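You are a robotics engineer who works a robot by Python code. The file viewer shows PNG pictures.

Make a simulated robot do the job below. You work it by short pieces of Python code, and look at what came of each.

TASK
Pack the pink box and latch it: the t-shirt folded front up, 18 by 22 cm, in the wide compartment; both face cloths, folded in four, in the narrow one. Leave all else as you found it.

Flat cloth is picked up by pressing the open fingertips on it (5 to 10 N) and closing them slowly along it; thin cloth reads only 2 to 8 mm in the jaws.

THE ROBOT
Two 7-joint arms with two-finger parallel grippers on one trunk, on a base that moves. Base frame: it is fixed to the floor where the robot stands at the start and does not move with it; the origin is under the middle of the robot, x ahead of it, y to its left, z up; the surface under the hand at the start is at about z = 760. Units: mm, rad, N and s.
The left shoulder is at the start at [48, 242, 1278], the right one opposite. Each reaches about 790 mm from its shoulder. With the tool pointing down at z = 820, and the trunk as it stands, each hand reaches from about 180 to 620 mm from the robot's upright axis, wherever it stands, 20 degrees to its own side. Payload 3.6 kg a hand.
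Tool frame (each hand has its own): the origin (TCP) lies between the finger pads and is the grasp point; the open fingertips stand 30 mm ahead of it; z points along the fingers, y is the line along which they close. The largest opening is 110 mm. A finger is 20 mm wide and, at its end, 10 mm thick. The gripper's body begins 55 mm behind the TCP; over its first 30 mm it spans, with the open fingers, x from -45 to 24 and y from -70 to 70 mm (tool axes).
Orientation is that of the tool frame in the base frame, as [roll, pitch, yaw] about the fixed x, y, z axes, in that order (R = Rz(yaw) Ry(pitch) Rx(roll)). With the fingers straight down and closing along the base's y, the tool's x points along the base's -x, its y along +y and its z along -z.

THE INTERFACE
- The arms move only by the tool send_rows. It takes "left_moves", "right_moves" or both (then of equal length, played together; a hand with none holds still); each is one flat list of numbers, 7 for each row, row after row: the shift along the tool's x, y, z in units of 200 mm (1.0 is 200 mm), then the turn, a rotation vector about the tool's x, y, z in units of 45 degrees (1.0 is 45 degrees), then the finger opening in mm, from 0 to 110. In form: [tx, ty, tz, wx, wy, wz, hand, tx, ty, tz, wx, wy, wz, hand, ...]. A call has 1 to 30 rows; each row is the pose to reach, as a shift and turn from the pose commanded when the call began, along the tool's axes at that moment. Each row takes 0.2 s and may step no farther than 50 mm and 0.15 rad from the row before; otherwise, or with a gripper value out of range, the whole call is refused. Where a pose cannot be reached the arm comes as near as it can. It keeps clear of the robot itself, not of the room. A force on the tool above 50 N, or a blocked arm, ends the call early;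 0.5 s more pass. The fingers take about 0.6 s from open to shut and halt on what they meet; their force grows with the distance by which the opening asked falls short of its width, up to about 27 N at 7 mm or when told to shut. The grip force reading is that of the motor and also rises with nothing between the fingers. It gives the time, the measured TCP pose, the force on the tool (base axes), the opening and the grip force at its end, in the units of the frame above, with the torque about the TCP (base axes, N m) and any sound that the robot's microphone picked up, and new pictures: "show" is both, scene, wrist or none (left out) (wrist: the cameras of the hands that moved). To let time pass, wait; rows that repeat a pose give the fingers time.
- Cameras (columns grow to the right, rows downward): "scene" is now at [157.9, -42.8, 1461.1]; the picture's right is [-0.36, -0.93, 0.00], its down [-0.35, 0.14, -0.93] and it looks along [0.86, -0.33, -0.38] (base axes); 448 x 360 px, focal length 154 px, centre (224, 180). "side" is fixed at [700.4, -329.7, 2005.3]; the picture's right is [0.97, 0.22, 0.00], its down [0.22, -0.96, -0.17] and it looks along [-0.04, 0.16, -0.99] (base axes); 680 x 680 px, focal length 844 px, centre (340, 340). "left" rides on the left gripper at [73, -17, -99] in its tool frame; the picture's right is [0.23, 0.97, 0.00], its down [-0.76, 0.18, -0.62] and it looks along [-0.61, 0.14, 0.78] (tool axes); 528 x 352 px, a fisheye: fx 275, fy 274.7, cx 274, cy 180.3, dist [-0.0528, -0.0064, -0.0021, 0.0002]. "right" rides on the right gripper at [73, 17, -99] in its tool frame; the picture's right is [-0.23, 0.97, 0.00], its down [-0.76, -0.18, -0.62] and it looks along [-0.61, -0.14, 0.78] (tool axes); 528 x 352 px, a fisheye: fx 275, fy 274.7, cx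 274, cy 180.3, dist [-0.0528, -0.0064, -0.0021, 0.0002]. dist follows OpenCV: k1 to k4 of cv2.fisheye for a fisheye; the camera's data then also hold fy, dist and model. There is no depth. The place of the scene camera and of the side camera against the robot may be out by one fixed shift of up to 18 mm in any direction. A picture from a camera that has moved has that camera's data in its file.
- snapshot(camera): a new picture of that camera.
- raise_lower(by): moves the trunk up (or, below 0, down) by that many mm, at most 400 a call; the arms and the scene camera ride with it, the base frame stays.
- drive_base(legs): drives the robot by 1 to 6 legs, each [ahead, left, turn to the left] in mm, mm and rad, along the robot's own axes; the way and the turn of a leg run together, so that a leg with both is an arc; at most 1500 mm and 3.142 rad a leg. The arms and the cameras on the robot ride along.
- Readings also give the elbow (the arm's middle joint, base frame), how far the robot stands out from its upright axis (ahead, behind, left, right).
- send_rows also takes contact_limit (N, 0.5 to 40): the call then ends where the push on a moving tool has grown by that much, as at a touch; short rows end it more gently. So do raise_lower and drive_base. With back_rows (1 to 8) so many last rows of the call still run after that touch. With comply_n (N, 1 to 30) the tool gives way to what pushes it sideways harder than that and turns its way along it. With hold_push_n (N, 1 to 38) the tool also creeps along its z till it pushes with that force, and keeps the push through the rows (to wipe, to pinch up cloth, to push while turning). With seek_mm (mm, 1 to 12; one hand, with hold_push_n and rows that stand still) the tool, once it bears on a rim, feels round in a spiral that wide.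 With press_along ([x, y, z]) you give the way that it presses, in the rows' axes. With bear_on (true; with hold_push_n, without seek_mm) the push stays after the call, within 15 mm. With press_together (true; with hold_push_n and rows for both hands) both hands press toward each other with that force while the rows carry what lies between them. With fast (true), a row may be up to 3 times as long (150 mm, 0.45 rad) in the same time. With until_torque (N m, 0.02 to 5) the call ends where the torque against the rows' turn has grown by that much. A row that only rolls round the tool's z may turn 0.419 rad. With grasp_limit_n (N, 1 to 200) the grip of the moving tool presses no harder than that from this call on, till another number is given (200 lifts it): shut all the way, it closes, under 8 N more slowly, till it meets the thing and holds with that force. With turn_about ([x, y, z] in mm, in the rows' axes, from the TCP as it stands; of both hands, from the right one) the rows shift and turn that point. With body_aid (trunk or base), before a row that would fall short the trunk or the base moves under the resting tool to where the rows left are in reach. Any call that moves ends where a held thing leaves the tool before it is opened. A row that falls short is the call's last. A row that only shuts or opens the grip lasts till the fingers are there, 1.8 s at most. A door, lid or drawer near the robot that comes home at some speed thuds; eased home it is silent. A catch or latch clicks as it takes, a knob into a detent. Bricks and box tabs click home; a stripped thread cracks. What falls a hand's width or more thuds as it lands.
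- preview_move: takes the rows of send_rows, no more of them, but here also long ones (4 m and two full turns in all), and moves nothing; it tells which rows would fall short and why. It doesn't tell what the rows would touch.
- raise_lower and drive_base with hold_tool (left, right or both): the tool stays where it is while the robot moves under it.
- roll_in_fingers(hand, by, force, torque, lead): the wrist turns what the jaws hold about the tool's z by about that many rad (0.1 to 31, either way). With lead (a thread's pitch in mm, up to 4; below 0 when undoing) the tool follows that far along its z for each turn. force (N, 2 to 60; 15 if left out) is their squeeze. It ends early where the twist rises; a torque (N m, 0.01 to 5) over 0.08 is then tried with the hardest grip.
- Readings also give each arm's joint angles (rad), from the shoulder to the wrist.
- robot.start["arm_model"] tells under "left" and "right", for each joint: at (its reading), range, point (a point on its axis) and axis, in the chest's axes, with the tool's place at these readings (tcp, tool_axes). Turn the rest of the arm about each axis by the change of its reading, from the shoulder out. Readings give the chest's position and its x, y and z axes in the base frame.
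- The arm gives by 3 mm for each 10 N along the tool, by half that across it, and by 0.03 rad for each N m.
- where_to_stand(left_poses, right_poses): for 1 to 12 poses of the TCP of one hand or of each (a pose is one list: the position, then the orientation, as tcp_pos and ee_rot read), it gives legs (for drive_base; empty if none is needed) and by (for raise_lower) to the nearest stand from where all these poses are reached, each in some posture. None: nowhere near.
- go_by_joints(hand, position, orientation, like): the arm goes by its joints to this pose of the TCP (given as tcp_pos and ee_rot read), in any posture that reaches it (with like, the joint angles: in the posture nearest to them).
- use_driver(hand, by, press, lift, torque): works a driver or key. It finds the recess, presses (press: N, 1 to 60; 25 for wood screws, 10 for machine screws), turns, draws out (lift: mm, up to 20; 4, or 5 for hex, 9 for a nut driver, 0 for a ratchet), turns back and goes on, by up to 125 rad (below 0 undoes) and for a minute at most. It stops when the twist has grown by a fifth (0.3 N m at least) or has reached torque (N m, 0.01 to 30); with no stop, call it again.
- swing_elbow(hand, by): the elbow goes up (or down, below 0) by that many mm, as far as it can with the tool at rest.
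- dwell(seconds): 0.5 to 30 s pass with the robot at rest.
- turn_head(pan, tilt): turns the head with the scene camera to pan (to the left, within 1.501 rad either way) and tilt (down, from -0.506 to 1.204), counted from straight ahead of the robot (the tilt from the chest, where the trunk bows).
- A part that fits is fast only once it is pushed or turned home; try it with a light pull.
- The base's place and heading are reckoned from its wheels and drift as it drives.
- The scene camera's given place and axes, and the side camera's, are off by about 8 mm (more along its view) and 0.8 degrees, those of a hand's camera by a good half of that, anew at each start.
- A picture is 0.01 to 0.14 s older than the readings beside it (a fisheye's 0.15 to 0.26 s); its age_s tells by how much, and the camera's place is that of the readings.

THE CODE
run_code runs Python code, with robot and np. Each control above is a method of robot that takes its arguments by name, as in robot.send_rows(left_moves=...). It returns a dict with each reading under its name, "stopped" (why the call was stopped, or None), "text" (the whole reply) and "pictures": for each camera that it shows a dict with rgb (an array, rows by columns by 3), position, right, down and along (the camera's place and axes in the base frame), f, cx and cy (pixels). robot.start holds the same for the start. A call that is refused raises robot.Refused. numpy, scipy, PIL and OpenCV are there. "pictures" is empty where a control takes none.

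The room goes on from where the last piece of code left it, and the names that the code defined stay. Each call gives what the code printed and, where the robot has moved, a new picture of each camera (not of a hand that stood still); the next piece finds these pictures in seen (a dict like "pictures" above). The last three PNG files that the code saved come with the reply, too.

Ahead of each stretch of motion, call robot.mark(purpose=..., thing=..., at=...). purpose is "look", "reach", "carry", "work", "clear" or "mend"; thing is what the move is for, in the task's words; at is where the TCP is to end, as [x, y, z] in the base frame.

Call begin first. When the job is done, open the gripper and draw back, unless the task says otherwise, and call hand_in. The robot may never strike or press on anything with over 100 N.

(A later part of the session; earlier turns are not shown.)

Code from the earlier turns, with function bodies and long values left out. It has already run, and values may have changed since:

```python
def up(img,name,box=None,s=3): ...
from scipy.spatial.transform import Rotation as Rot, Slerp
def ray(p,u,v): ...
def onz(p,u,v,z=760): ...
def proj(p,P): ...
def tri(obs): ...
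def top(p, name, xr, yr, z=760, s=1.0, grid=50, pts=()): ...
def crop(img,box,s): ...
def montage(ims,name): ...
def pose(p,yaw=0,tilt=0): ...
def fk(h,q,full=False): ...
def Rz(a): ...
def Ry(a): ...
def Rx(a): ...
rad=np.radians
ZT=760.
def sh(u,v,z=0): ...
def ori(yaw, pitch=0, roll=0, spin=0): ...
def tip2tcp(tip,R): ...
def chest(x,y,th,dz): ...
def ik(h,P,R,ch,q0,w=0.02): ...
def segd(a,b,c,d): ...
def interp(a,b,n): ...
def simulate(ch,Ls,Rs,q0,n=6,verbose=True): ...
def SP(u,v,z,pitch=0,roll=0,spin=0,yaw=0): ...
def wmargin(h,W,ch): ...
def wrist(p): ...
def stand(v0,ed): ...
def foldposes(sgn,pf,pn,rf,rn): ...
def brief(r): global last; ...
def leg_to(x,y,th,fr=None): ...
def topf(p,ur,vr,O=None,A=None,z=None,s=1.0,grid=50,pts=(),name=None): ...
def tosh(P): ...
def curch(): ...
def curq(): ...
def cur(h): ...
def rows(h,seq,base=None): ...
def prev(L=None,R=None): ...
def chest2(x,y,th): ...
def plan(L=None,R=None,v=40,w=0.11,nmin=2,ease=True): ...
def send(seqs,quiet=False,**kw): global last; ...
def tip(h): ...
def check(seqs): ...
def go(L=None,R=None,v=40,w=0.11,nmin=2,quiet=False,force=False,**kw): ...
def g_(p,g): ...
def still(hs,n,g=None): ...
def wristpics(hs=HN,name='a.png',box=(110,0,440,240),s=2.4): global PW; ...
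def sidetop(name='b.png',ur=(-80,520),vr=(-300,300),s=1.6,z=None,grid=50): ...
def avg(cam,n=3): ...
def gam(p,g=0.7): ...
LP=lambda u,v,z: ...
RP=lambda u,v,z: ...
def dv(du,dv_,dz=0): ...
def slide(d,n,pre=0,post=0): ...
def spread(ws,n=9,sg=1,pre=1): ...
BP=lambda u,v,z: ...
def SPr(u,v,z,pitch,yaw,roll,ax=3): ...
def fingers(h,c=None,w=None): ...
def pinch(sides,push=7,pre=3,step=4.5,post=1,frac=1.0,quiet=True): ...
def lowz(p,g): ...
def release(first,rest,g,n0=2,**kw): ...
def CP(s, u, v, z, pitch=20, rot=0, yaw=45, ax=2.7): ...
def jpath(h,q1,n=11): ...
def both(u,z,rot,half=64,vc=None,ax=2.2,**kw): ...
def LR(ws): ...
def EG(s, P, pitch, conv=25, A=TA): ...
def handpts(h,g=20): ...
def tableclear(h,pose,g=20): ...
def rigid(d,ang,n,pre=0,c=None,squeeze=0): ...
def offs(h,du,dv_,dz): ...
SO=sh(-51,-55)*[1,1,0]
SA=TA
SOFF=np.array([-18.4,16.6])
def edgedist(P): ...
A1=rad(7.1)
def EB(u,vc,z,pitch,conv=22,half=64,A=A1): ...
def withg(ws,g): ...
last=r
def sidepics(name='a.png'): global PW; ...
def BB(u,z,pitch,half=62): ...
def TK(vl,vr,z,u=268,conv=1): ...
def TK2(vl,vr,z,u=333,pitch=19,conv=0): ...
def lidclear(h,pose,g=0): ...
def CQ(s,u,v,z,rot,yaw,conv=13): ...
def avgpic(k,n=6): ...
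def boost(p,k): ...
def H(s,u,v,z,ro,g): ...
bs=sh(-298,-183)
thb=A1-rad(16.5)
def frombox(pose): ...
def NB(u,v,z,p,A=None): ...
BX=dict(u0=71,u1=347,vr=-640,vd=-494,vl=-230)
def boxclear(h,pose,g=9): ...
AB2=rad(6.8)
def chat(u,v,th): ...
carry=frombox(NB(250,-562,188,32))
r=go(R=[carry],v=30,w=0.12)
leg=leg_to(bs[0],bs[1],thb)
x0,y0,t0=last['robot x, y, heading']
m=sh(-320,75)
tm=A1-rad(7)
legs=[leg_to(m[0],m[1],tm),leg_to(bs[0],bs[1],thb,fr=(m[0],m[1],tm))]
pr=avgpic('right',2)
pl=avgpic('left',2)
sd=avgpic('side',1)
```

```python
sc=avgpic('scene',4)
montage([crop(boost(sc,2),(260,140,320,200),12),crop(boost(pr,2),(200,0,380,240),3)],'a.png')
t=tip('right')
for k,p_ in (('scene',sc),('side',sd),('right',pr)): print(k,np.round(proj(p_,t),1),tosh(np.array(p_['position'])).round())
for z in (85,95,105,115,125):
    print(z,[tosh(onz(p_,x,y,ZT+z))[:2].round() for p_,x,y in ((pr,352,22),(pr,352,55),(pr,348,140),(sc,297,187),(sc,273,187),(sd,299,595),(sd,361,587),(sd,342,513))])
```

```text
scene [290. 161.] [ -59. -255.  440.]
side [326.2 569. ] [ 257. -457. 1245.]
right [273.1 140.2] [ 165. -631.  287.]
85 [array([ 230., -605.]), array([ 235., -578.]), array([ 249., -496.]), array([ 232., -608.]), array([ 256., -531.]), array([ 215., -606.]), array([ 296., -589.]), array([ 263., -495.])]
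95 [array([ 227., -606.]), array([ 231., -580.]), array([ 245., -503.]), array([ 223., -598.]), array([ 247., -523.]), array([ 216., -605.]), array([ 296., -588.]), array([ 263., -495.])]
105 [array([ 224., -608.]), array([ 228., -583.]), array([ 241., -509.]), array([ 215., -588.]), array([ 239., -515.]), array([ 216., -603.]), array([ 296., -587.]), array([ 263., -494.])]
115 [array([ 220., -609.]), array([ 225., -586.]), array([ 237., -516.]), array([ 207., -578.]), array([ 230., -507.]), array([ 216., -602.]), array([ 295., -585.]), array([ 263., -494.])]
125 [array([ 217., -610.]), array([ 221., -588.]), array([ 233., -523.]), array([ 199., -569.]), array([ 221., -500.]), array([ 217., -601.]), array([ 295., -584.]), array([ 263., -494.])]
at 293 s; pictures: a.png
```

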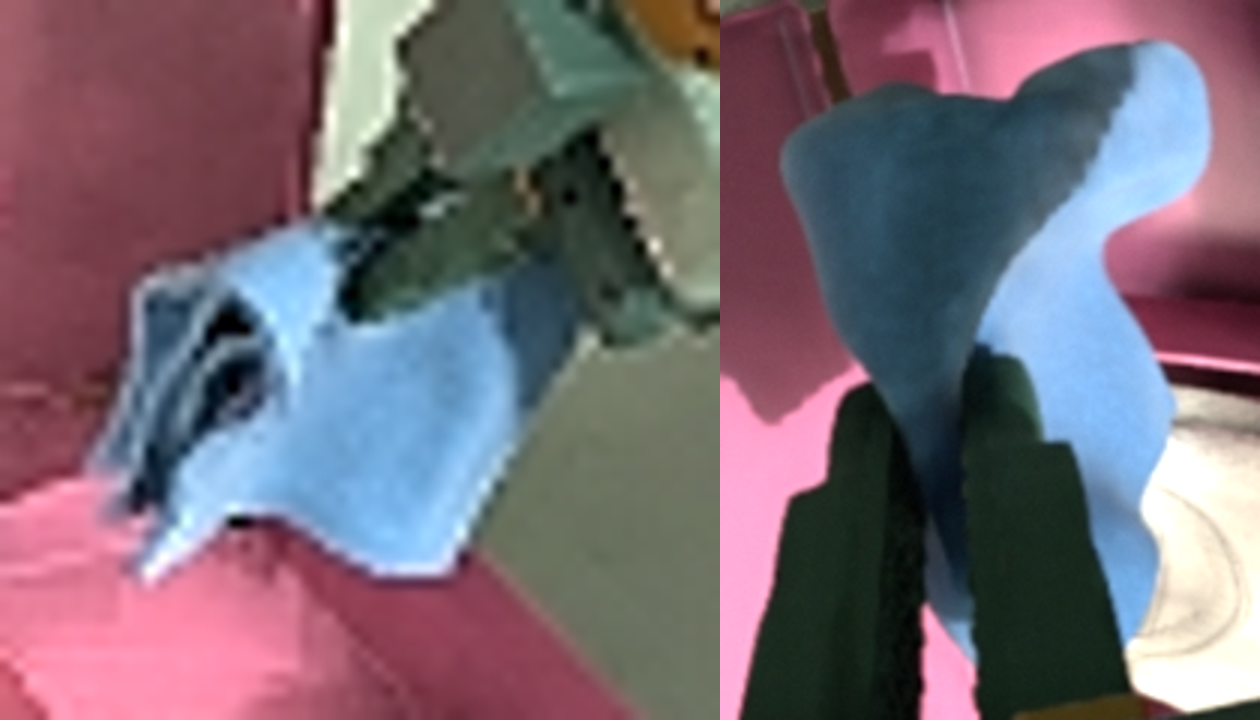

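```python
BX.update(u0=70,u1=346,vr=-644,vd=-498,vl=-234)
Rw=[NB(280,-569,158,34,AB2),NB(291,-571,124,35,AB2),NB(312,-571,103,36,AB2),NB(291,-571,88,38,AB2),NB(266,-570,71,40,AB2)]
s=plan(None,Rw,v=14,w=0.1); cl=[boxclear('right',a) for a in s['right']]; print(cl,[lidclear('right',a) for a in Rw])
if min(cl)>7 and check(s):
    r=send(s,quiet=True)
    print(tosh(np.array(last['right_elbow'])))
def boxpics(name='a.png'):
    global pr,sd,sc
    pr=avgpic('right',2); sd=avgpic('side',1); sc=avgpic('scene',2)
    montage([crop(boost(pr,2),(140,0,440,260),2),crop(boost(sd,1.4),(250,470,410,630),3.2),crop(boost(sc,2),(250,160,320,230),7.3)],name)
boxpics()
```

```text
[125.3, 118.6, 111.0, 102.5, 92.7, 81.8, 69.1, 52.4, 42.3, 42.9, 47.5, 52.5, 55.9, 53.5] [np.float64(97.6), np.float64(79.3), np.float64(53.8), np.float64(71.8), np.float64(88.6)]
14 rows: every row is in reach
   right tip [ 266.  -568.5   71.4] err [-0.2  1.5  0.4] F [0.4, 0.0, 0.3] open 8.7
[-112.267 -639.19    93.7  ]
at 297 s; pictures: scene, right, side, a.png
```

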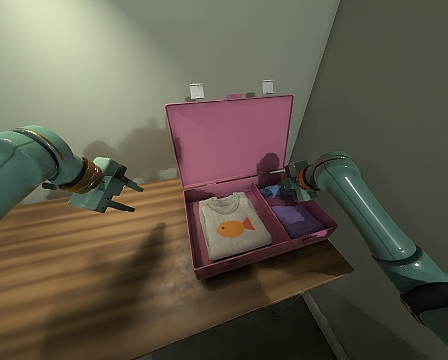

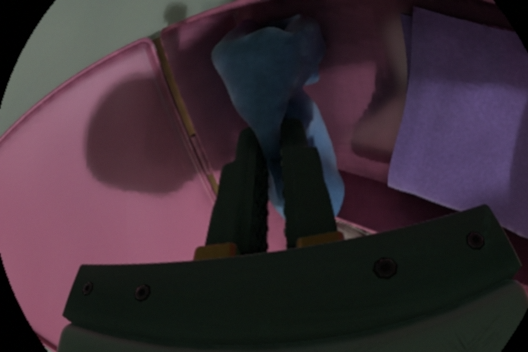

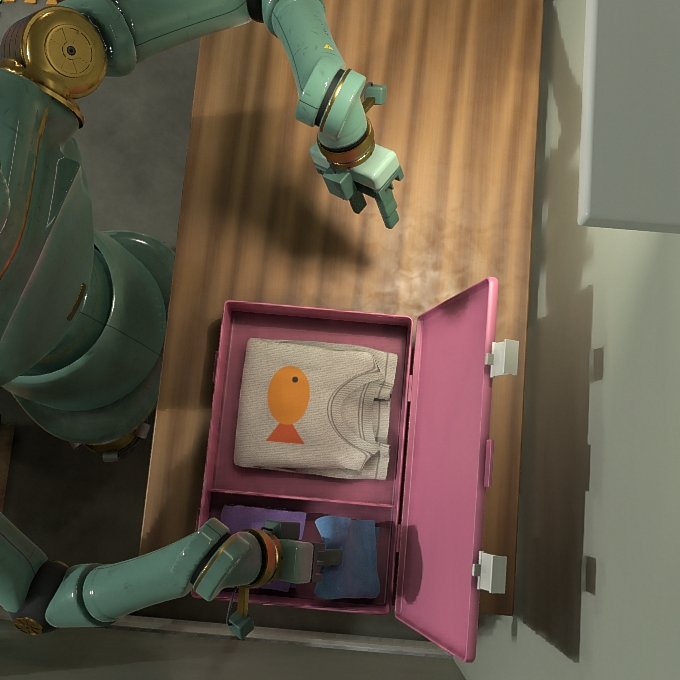

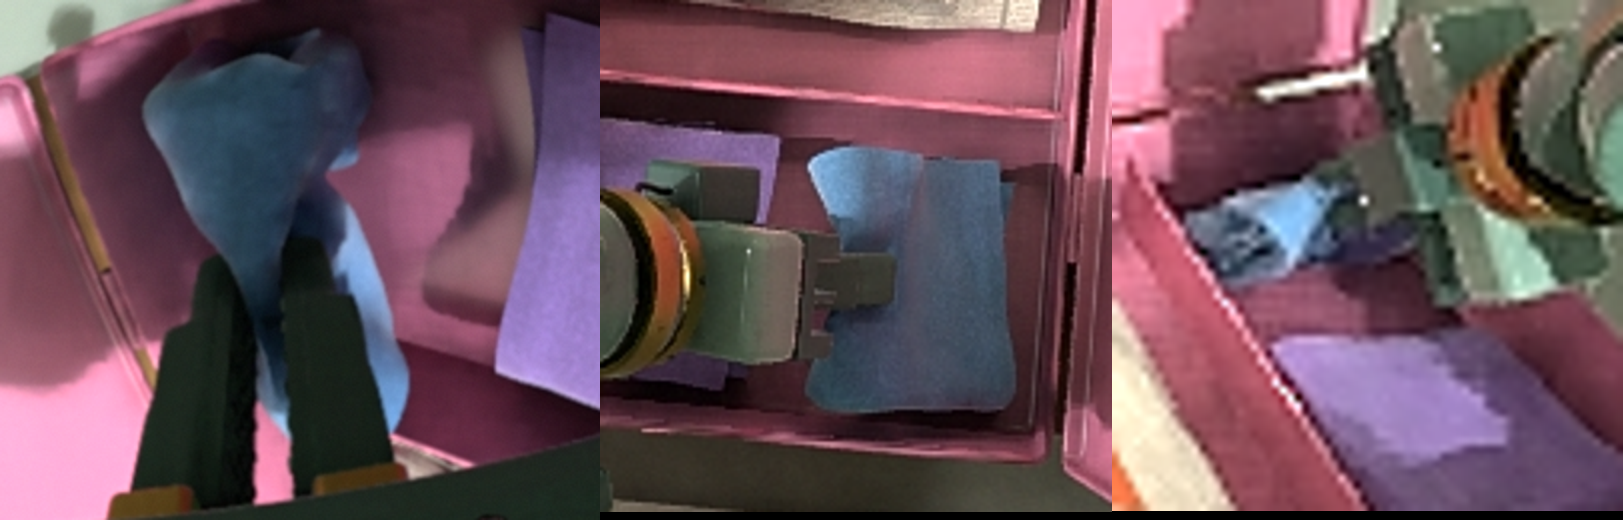

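```python
pr=avgpic('right',6)
crop(boost(pr,3.2),(200,0,360,130),8).save('a.png')
for x,y in ((318,80),(305,84),(325,50),(300,18),(250,22)):
    print((x,y),[tosh(onz(pr,x,y,ZT+z))[:2].round() for z in (6,25,45)])
```

```text
(318, 80) [array([ 277., -579.]), array([ 264., -587.]), array([ 250., -595.])]
(305, 84) [array([ 289., -576.]), array([ 275., -584.]), array([ 259., -592.])]
(325, 50) [array([ 266., -602.]), array([ 254., -607.]), array([ 242., -612.])]
(300, 18) [array([ 280., -627.]), array([ 266., -628.]), array([ 252., -630.])]
(250, 22) [array([ 327., -630.]), array([ 308., -632.]), array([ 287., -633.])]
at 297 s; pictures: a.png
```

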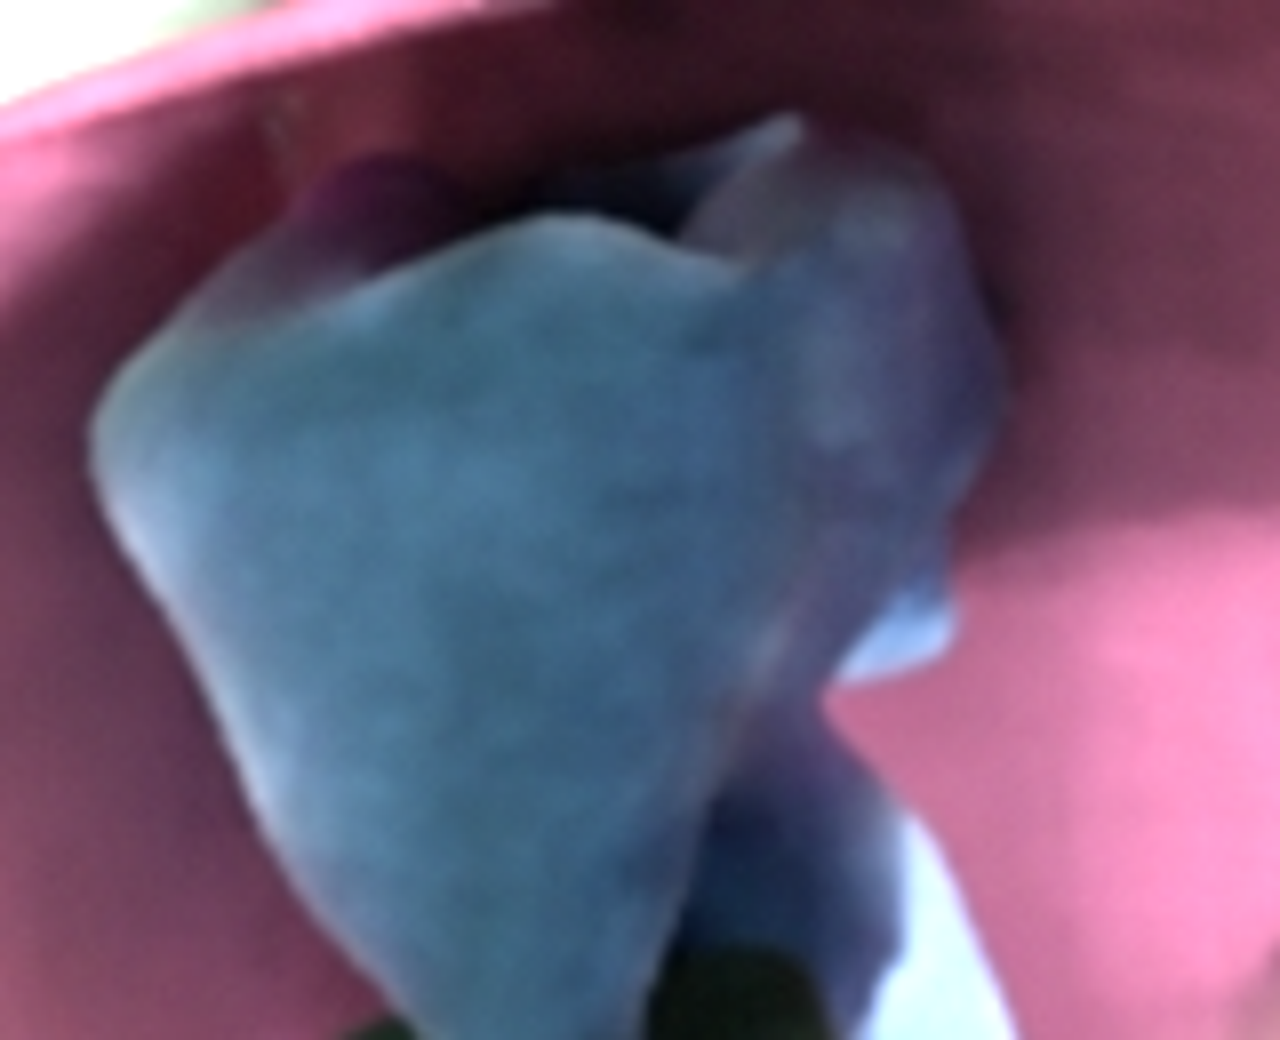

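```python
Rw=[NB(242,-569,58,42,AB2),NB(218,-568,46,45,AB2)]
s=plan(None,Rw,v=12,w=0.1); cl=[boxclear('right',a) for a in s['right']]; print(cl)
if min(cl)>10 and check(s):
    r=send(s,quiet=True)
    print(tosh(np.array(last['right_elbow'])))
boxpics()
pr=avgpic('right',4); crop(boost(pr,3.2),(160,0,360,150),6).save('b.png')
```

```text
[53.2, 49.7, 44.3, 35.3, 24.6, 16.0]
6 rows: every row is in reach
   right tip [ 219.2 -570.2   45.9] err [ 1.6 -2.  -0. ] F [-0.2, -0.4, 0.0] open 8.7
[-179.838 -650.266   69.3  ]
at 300 s; pictures: scene, right, side, a.png, b.png
```

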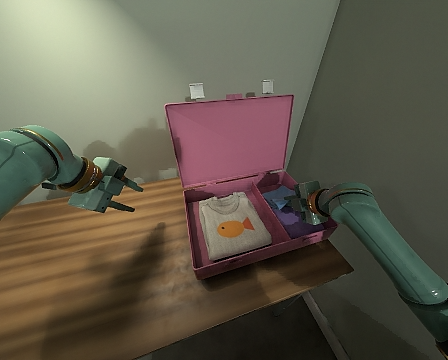

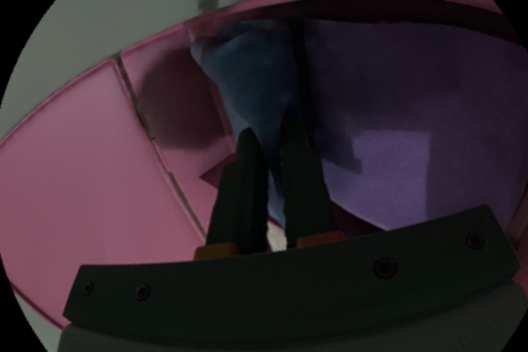

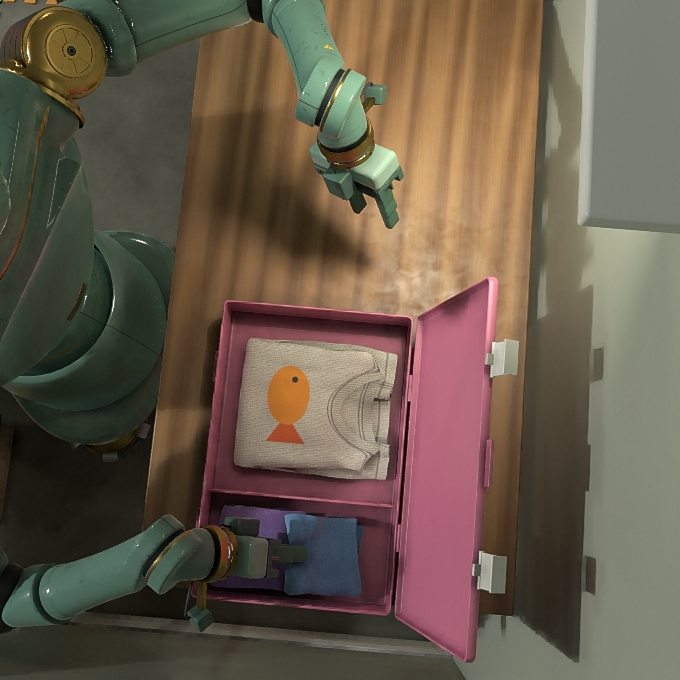

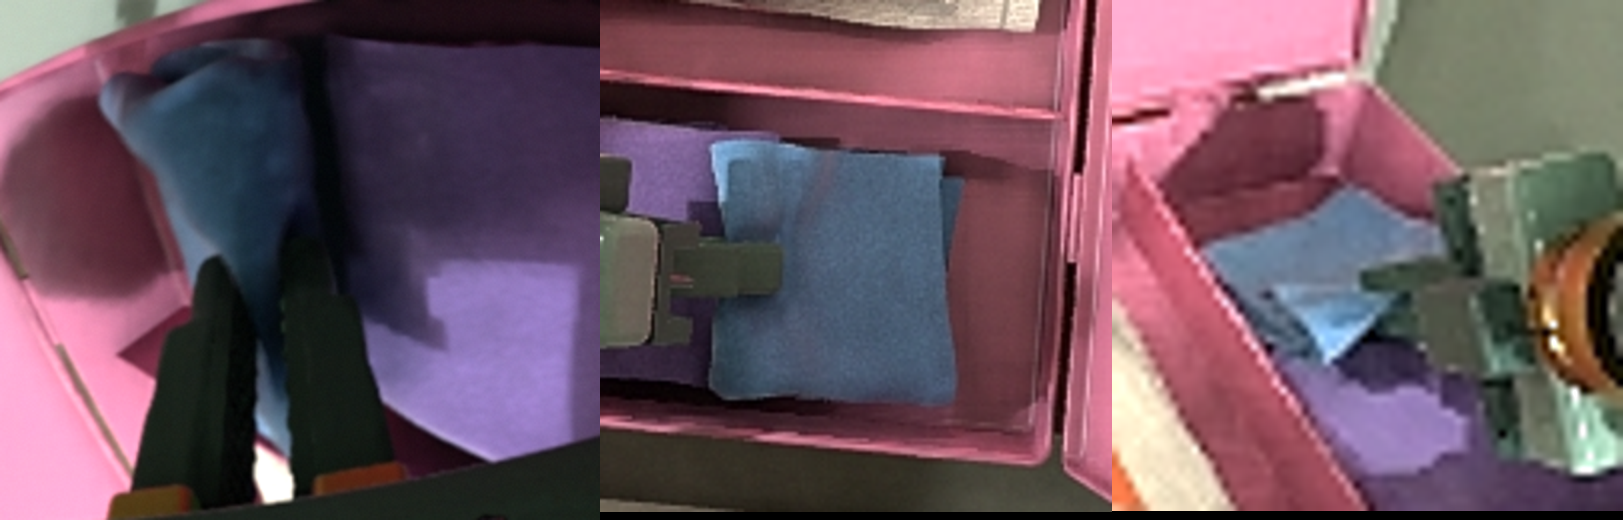

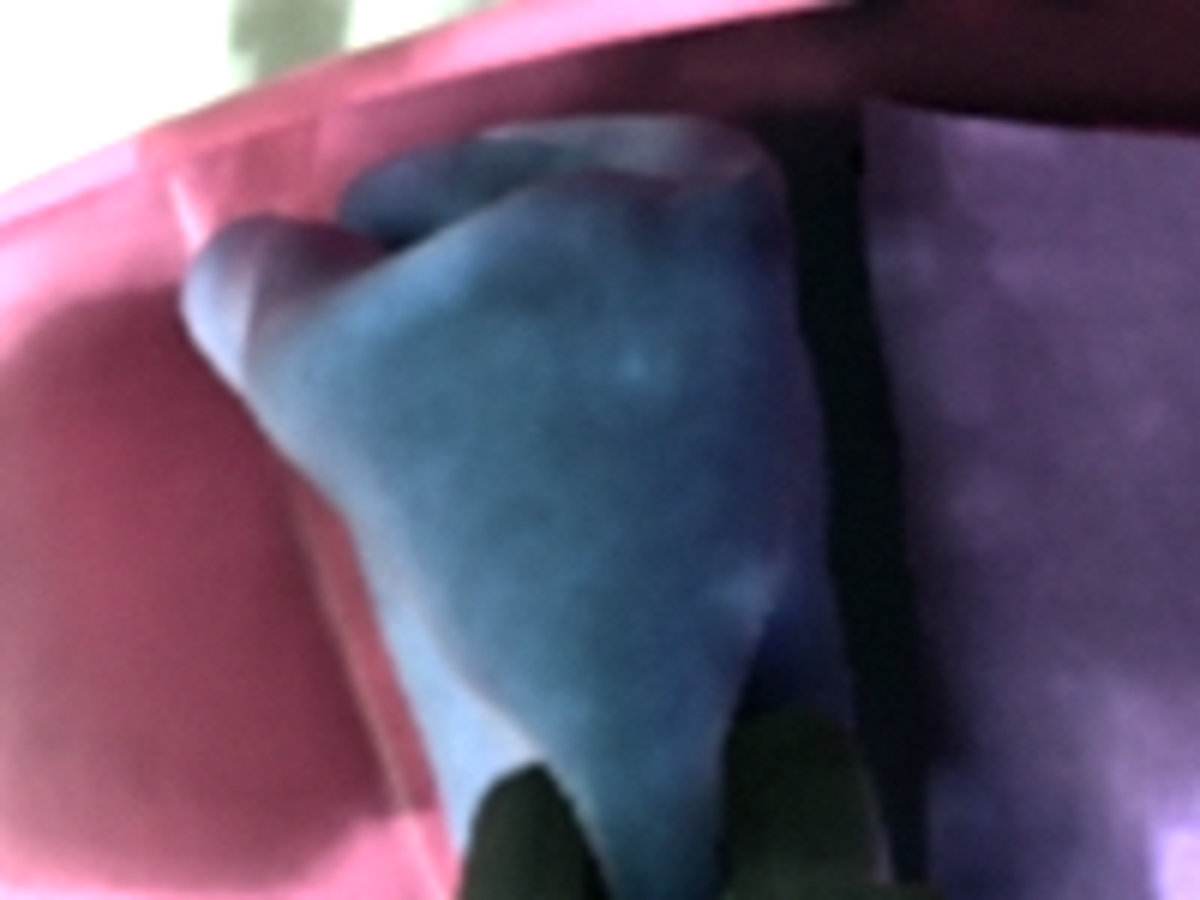

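```python
print([tosh(onz(pr,x,y,ZT+z))[:2].round() for x,y,z in ((217,35,12),(191,48,24))])
Rw=[NB(233,-569,35,46,AB2),NB(250,-569,28,46,AB2)]
s=plan(None,Rw,v=8,w=0.1); cl=[boxclear('right',a) for a in s['right']]; print(cl,[tableclear('right',a) for a in Rw])
if min(cl)>10 and check(s):
    r=send(s,quiet=True)
boxpics()
pr=avgpic('right',4); crop(boost(pr,3.2),(160,0,360,150),6).save('b.png')
```

```text
[array([ 294., -628.]), array([ 318., -625.])]
[18.5, 20.6, 18.4, 15.2, 13.0, 11.8] [np.float64(46.6), np.float64(39.6)]
6 rows: every row is in reach
   right tip [ 250.4 -568.4   28.5] err [0.2 0.7 0.4] F [-0.6, -0.1, 0.1] open 8.7
at 301 s; pictures: scene, right, side, a.png, b.png
```

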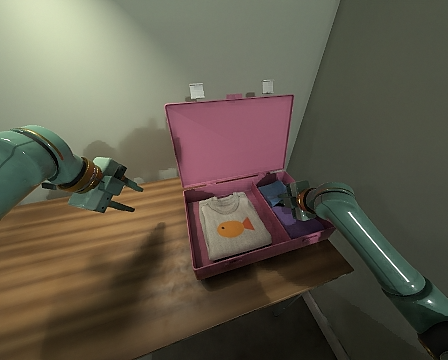

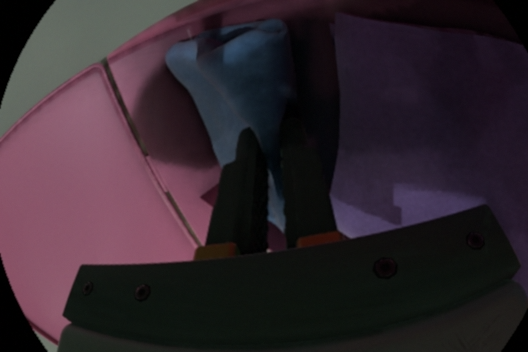

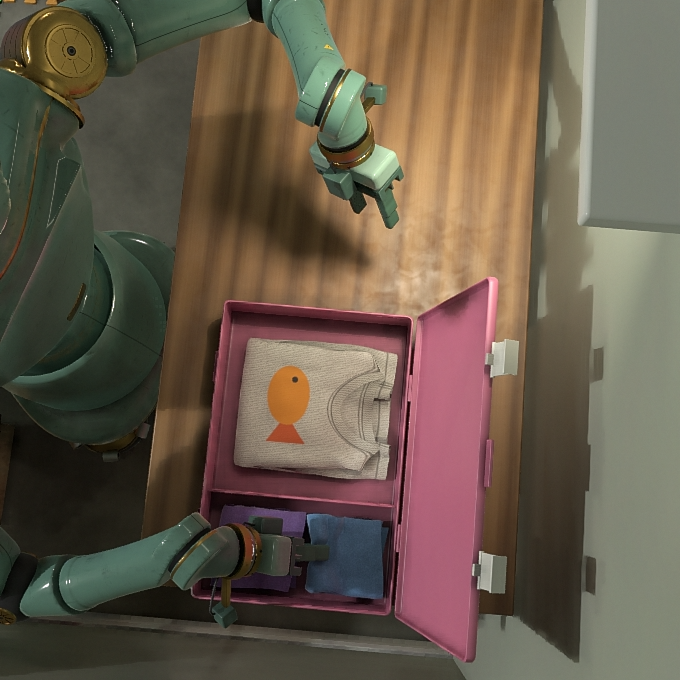

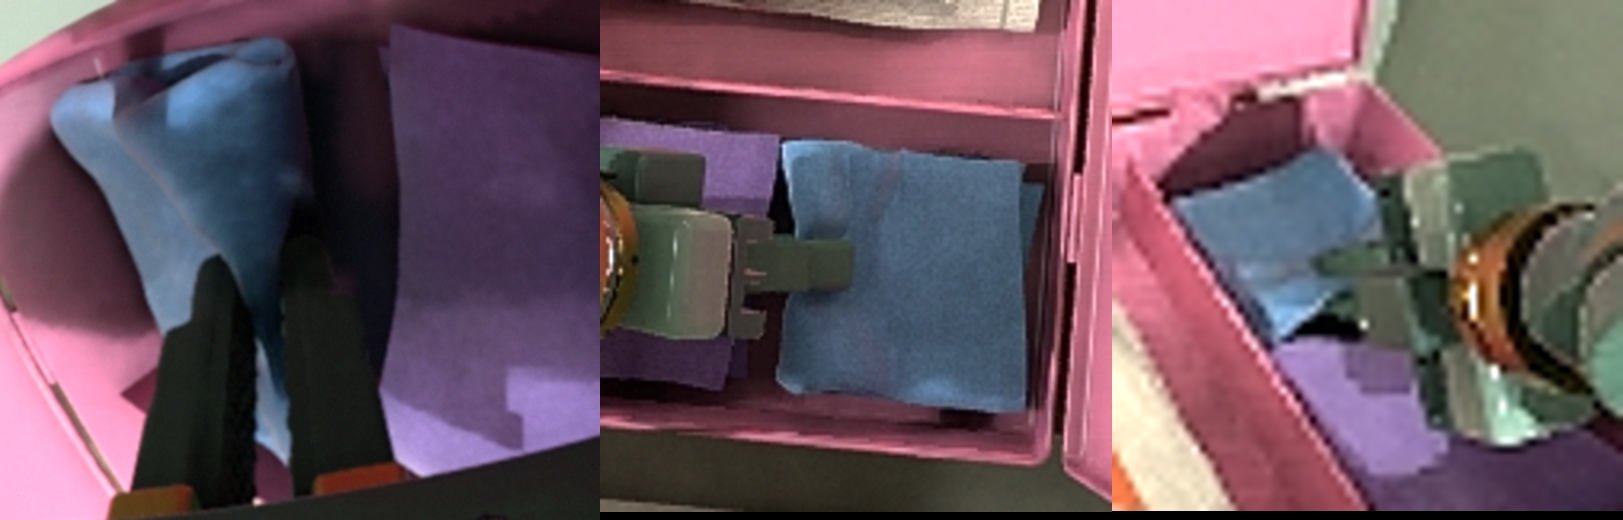

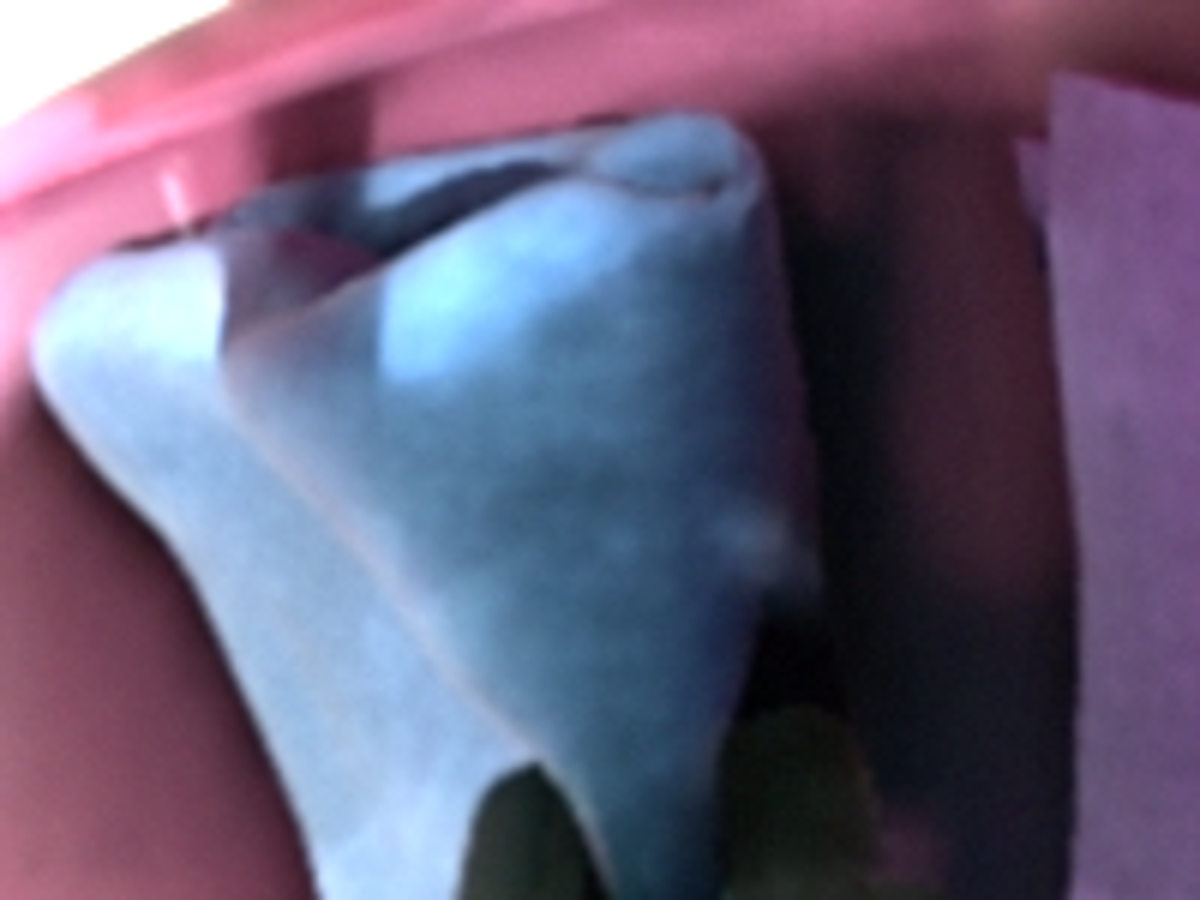

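```python
robot.mark(purpose='clear',thing='face cloth',at=NB(225,-565,150,36,AB2)[0].round().tolist())
W=[(253,31,46,16),(257,35,46,29),(261,40,46,42),(261,40,46,42),(254,47,46,42),(243,57,45,42),(232,70,44,42),(224,87,42,42),(221,108,40,42),(222,130,38,42),(225,150,36,42)]
s={'right':[g_(NB(u,-569,z,p,AB2),g) for u,z,p,g in W]}; cl=[boxclear('right',a,a[2]) for a in s['right']]; print(cl)
if min(cl)>9 and check(s):
    r=send(s,quiet=True)
    print(tosh(np.array(last['right_elbow'])))
boxpics()
montage([crop(boost(sd,1.0),(460,320,540,400),9),crop(boost(sd,1.0),(450,530,530,610),9)],'b.png')
crop(boost(sc,1.4),(155,70,305,130),9).save('c.png')
```

```text
[14.1, 13.4, 13.7, 13.7, 20.7, 31.1, 44.5, 53.7, 64.2, 73.9, 87.3]
11 rows: every row is in reach
   right tip [ 223.3 -571.   150.4] err [-1.4 -2.3  0.3] F [1.1, -0.5, -0.7] open 42.0
[-101.608 -676.694  144.   ]
at 304 s; pictures: scene, right, side, a.png, b.png, c.png
```

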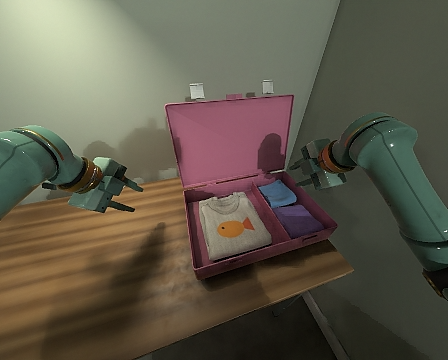

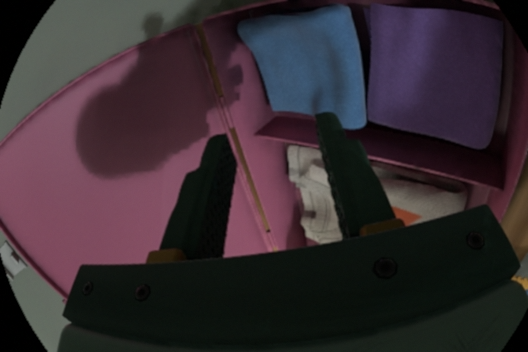

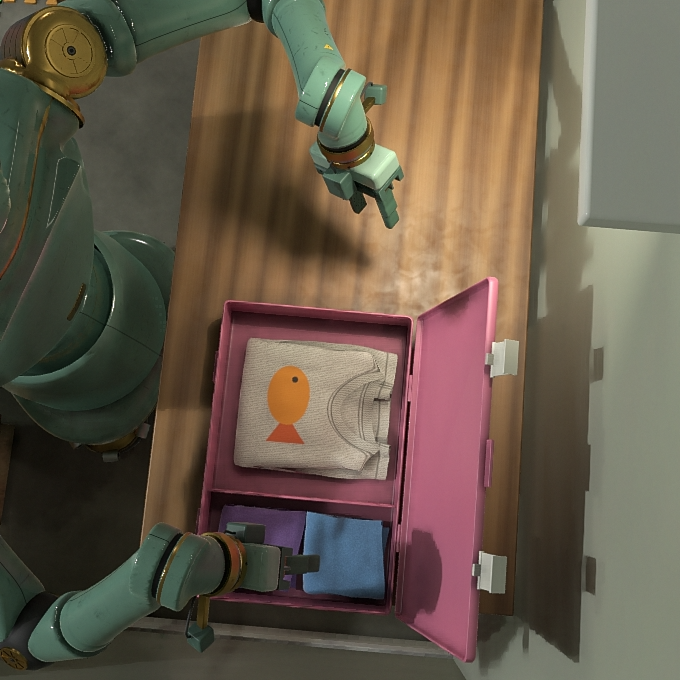

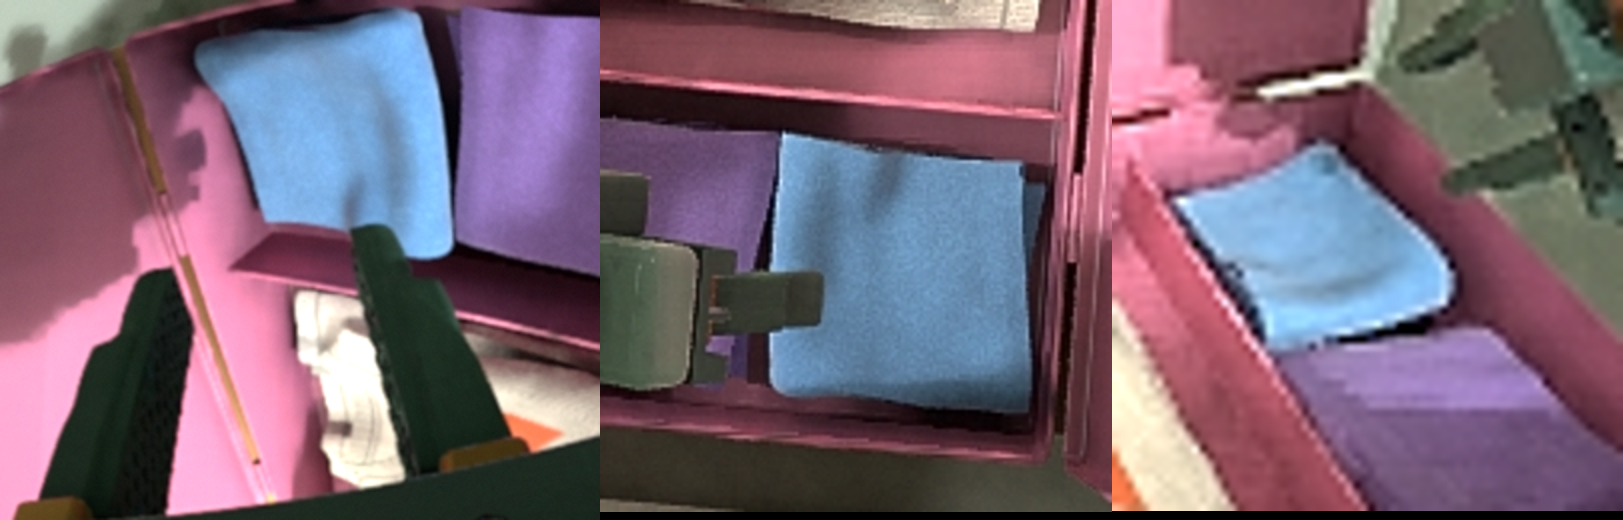

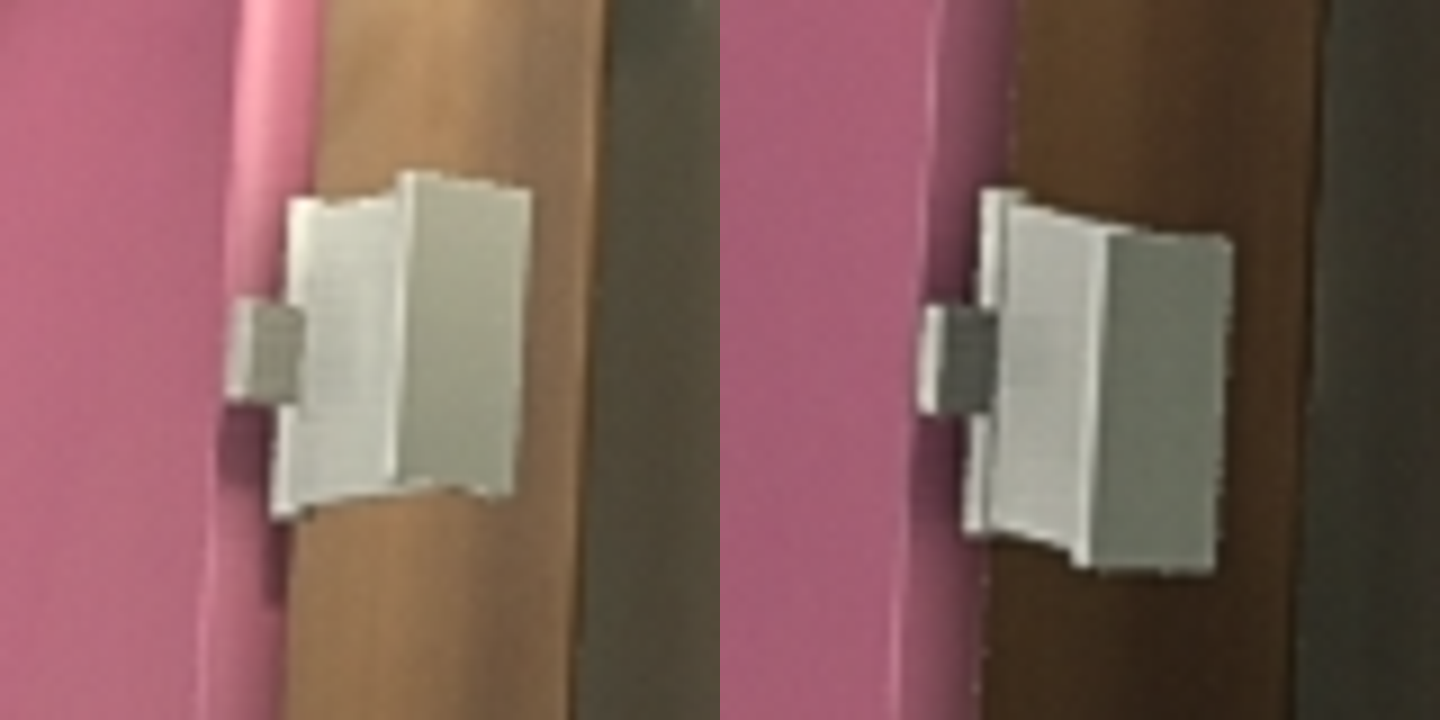

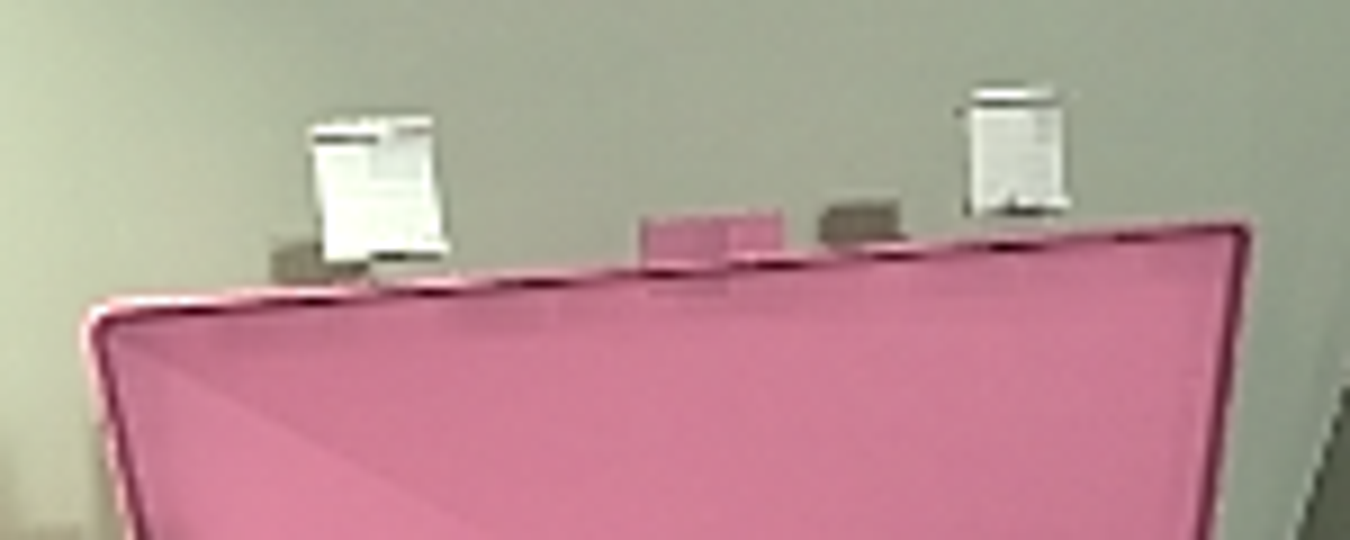

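```python
pl=avgpic('left',2)
O=SO+Rz(SA)@np.array([SOFF[0],SOFF[1],0])
topf(sd,(60,380),(-660,-210),O=O,s=2.6,z=ZT+16,grid=20,name='a.png')
def T(*obs):
    X,e=tri(obs); return tosh(X).round(),np.round(e,1)
print('blue far right',T((pr,238,26),(sc,279,180)),'near right',T((pr,349,6),(sc,296.5,197.5)),'near left',T((pr,366,125),(sc,271.5,206.5)),'far left',T((pr,272,111),(sc,258.5,187.5)))
print('lid top left',T((pl,512,326),(sc,165.5,105)),'lid bottom left',T((pl,348,156),(sc,183,187)))
crop(boost(pl,1.2),(280,100,528,352),4).save('b.png')
print({k:robot.start[k] for k in robot.start if 'chest' in k or 'trunk' in k}); print({k:last[k] for k in last if 'chest' in k or 'trunk' in k})
HU,HZ=353,71
def lidpt(th,r,n=0): 
    t=rad(th); return HU-r*np.cos(t)+n*np.sin(t),HZ+r*np.sin(t)+n*np.cos(t)
def LID(th,v,r=225,n=7,conv=90,du=4):
    u,z=lidpt(th,r,n); return EG(1,sh(u+du,v,z),90-th,conv,AB2)
def pz(p): return [float(x) for x in np.r_[p[0],Rot.from_matrix(p[1]).as_euler('xyz')]]
Ls=[LID(102.5,-190),LID(102.5,-252),LID(60,-252),LID(12,-252)]
simulate(curch(),Ls,[],curq())
Rs=[SP(58,-436,66,80),SP(45,-547,48,30),SP(45,-328,48,30)]
print(robot.where_to_stand(left_poses=[pz(p) for p in Ls+[EG(1,sh(150,-400,85),5,20,AB2)]],right_poses=[pz(p) for p in Rs])['text'])
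```

```text
blue far right (array([ 342., -625.,   26.]), array([2.4, 2.4])) near right (array([ 224., -626.,   28.]), array([6.1, 6.1])) near left (array([ 218., -515.,   31.]), array([0.9, 0.9])) far left (array([ 326., -520.,   28.]), array([3.5, 3.5]))
lid top left (array([ 415., -237.,  334.]), array([7.7, 7.7])) lid bottom left (array([ 366., -240.,   77.]), array([4.8, 4.8]))
{'trunk travel left (down, up)': [-392.0, 371.0], 'chest position': [28.6, -0.5, 1279.7], 'chest axes': [[0.997, 0.0, -0.0779], [0.0, 1.0, 0.0001], [0.0779, -0.0001, 0.997]]}
{'trunk travel left (down, up)': [-173.0, 591.0], 'chest position': [214.2, -150.0, 1058.2], 'chest axes': [[0.9454, -0.1577, -0.2851], [0.1645, 0.9864, 0.0], [0.2812, -0.0469, 0.9585]]}
0 gap 466 l err 0 q [ 1.25  0.55 -0.22  1.22  2.48 -1.59 -0.32] elb [532. 201. 921.] | r err 0 q [ 1.15  0.63 -0.5   2.02  1.62 -2.21 -0.31] elb [ 377. -596.  903.]
1 gap 420 l err 0 q [ 1.28  0.43 -0.27  1.21  2.35 -1.48 -0.34] elb [545. 166. 920.] | r err 0 q [ 1.15  0.63 -0.5   2.02  1.62 -2.21 -0.31] elb [ 377. -596.  903.]
2 gap 358 l err 0 q [ 0.82  0.45 -0.1   2.03  2.07 -1.33 -0.72] elb [460. 190. 824.] | r err 0 q [ 1.15  0.63 -0.5   2.02  1.62 -2.21 -0.31] elb [ 377. -596.  903.]
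3 gap 346 l err 0 q [ 0.2   0.16  0.03  2.28  1.98 -1.49 -1.86] elb [282. 136. 744.] | r err 0 q [ 1.15  0.63 -0.5   2.02  1.62 -2.21 -0.31] elb [ 377. -596.  903.]
legs: [[0.0, 75.0, 0.0], [0.0, 0.0, -0.262]]
by: 0.0
at 304 s; pictures: scene, side, a.png, b.png
```

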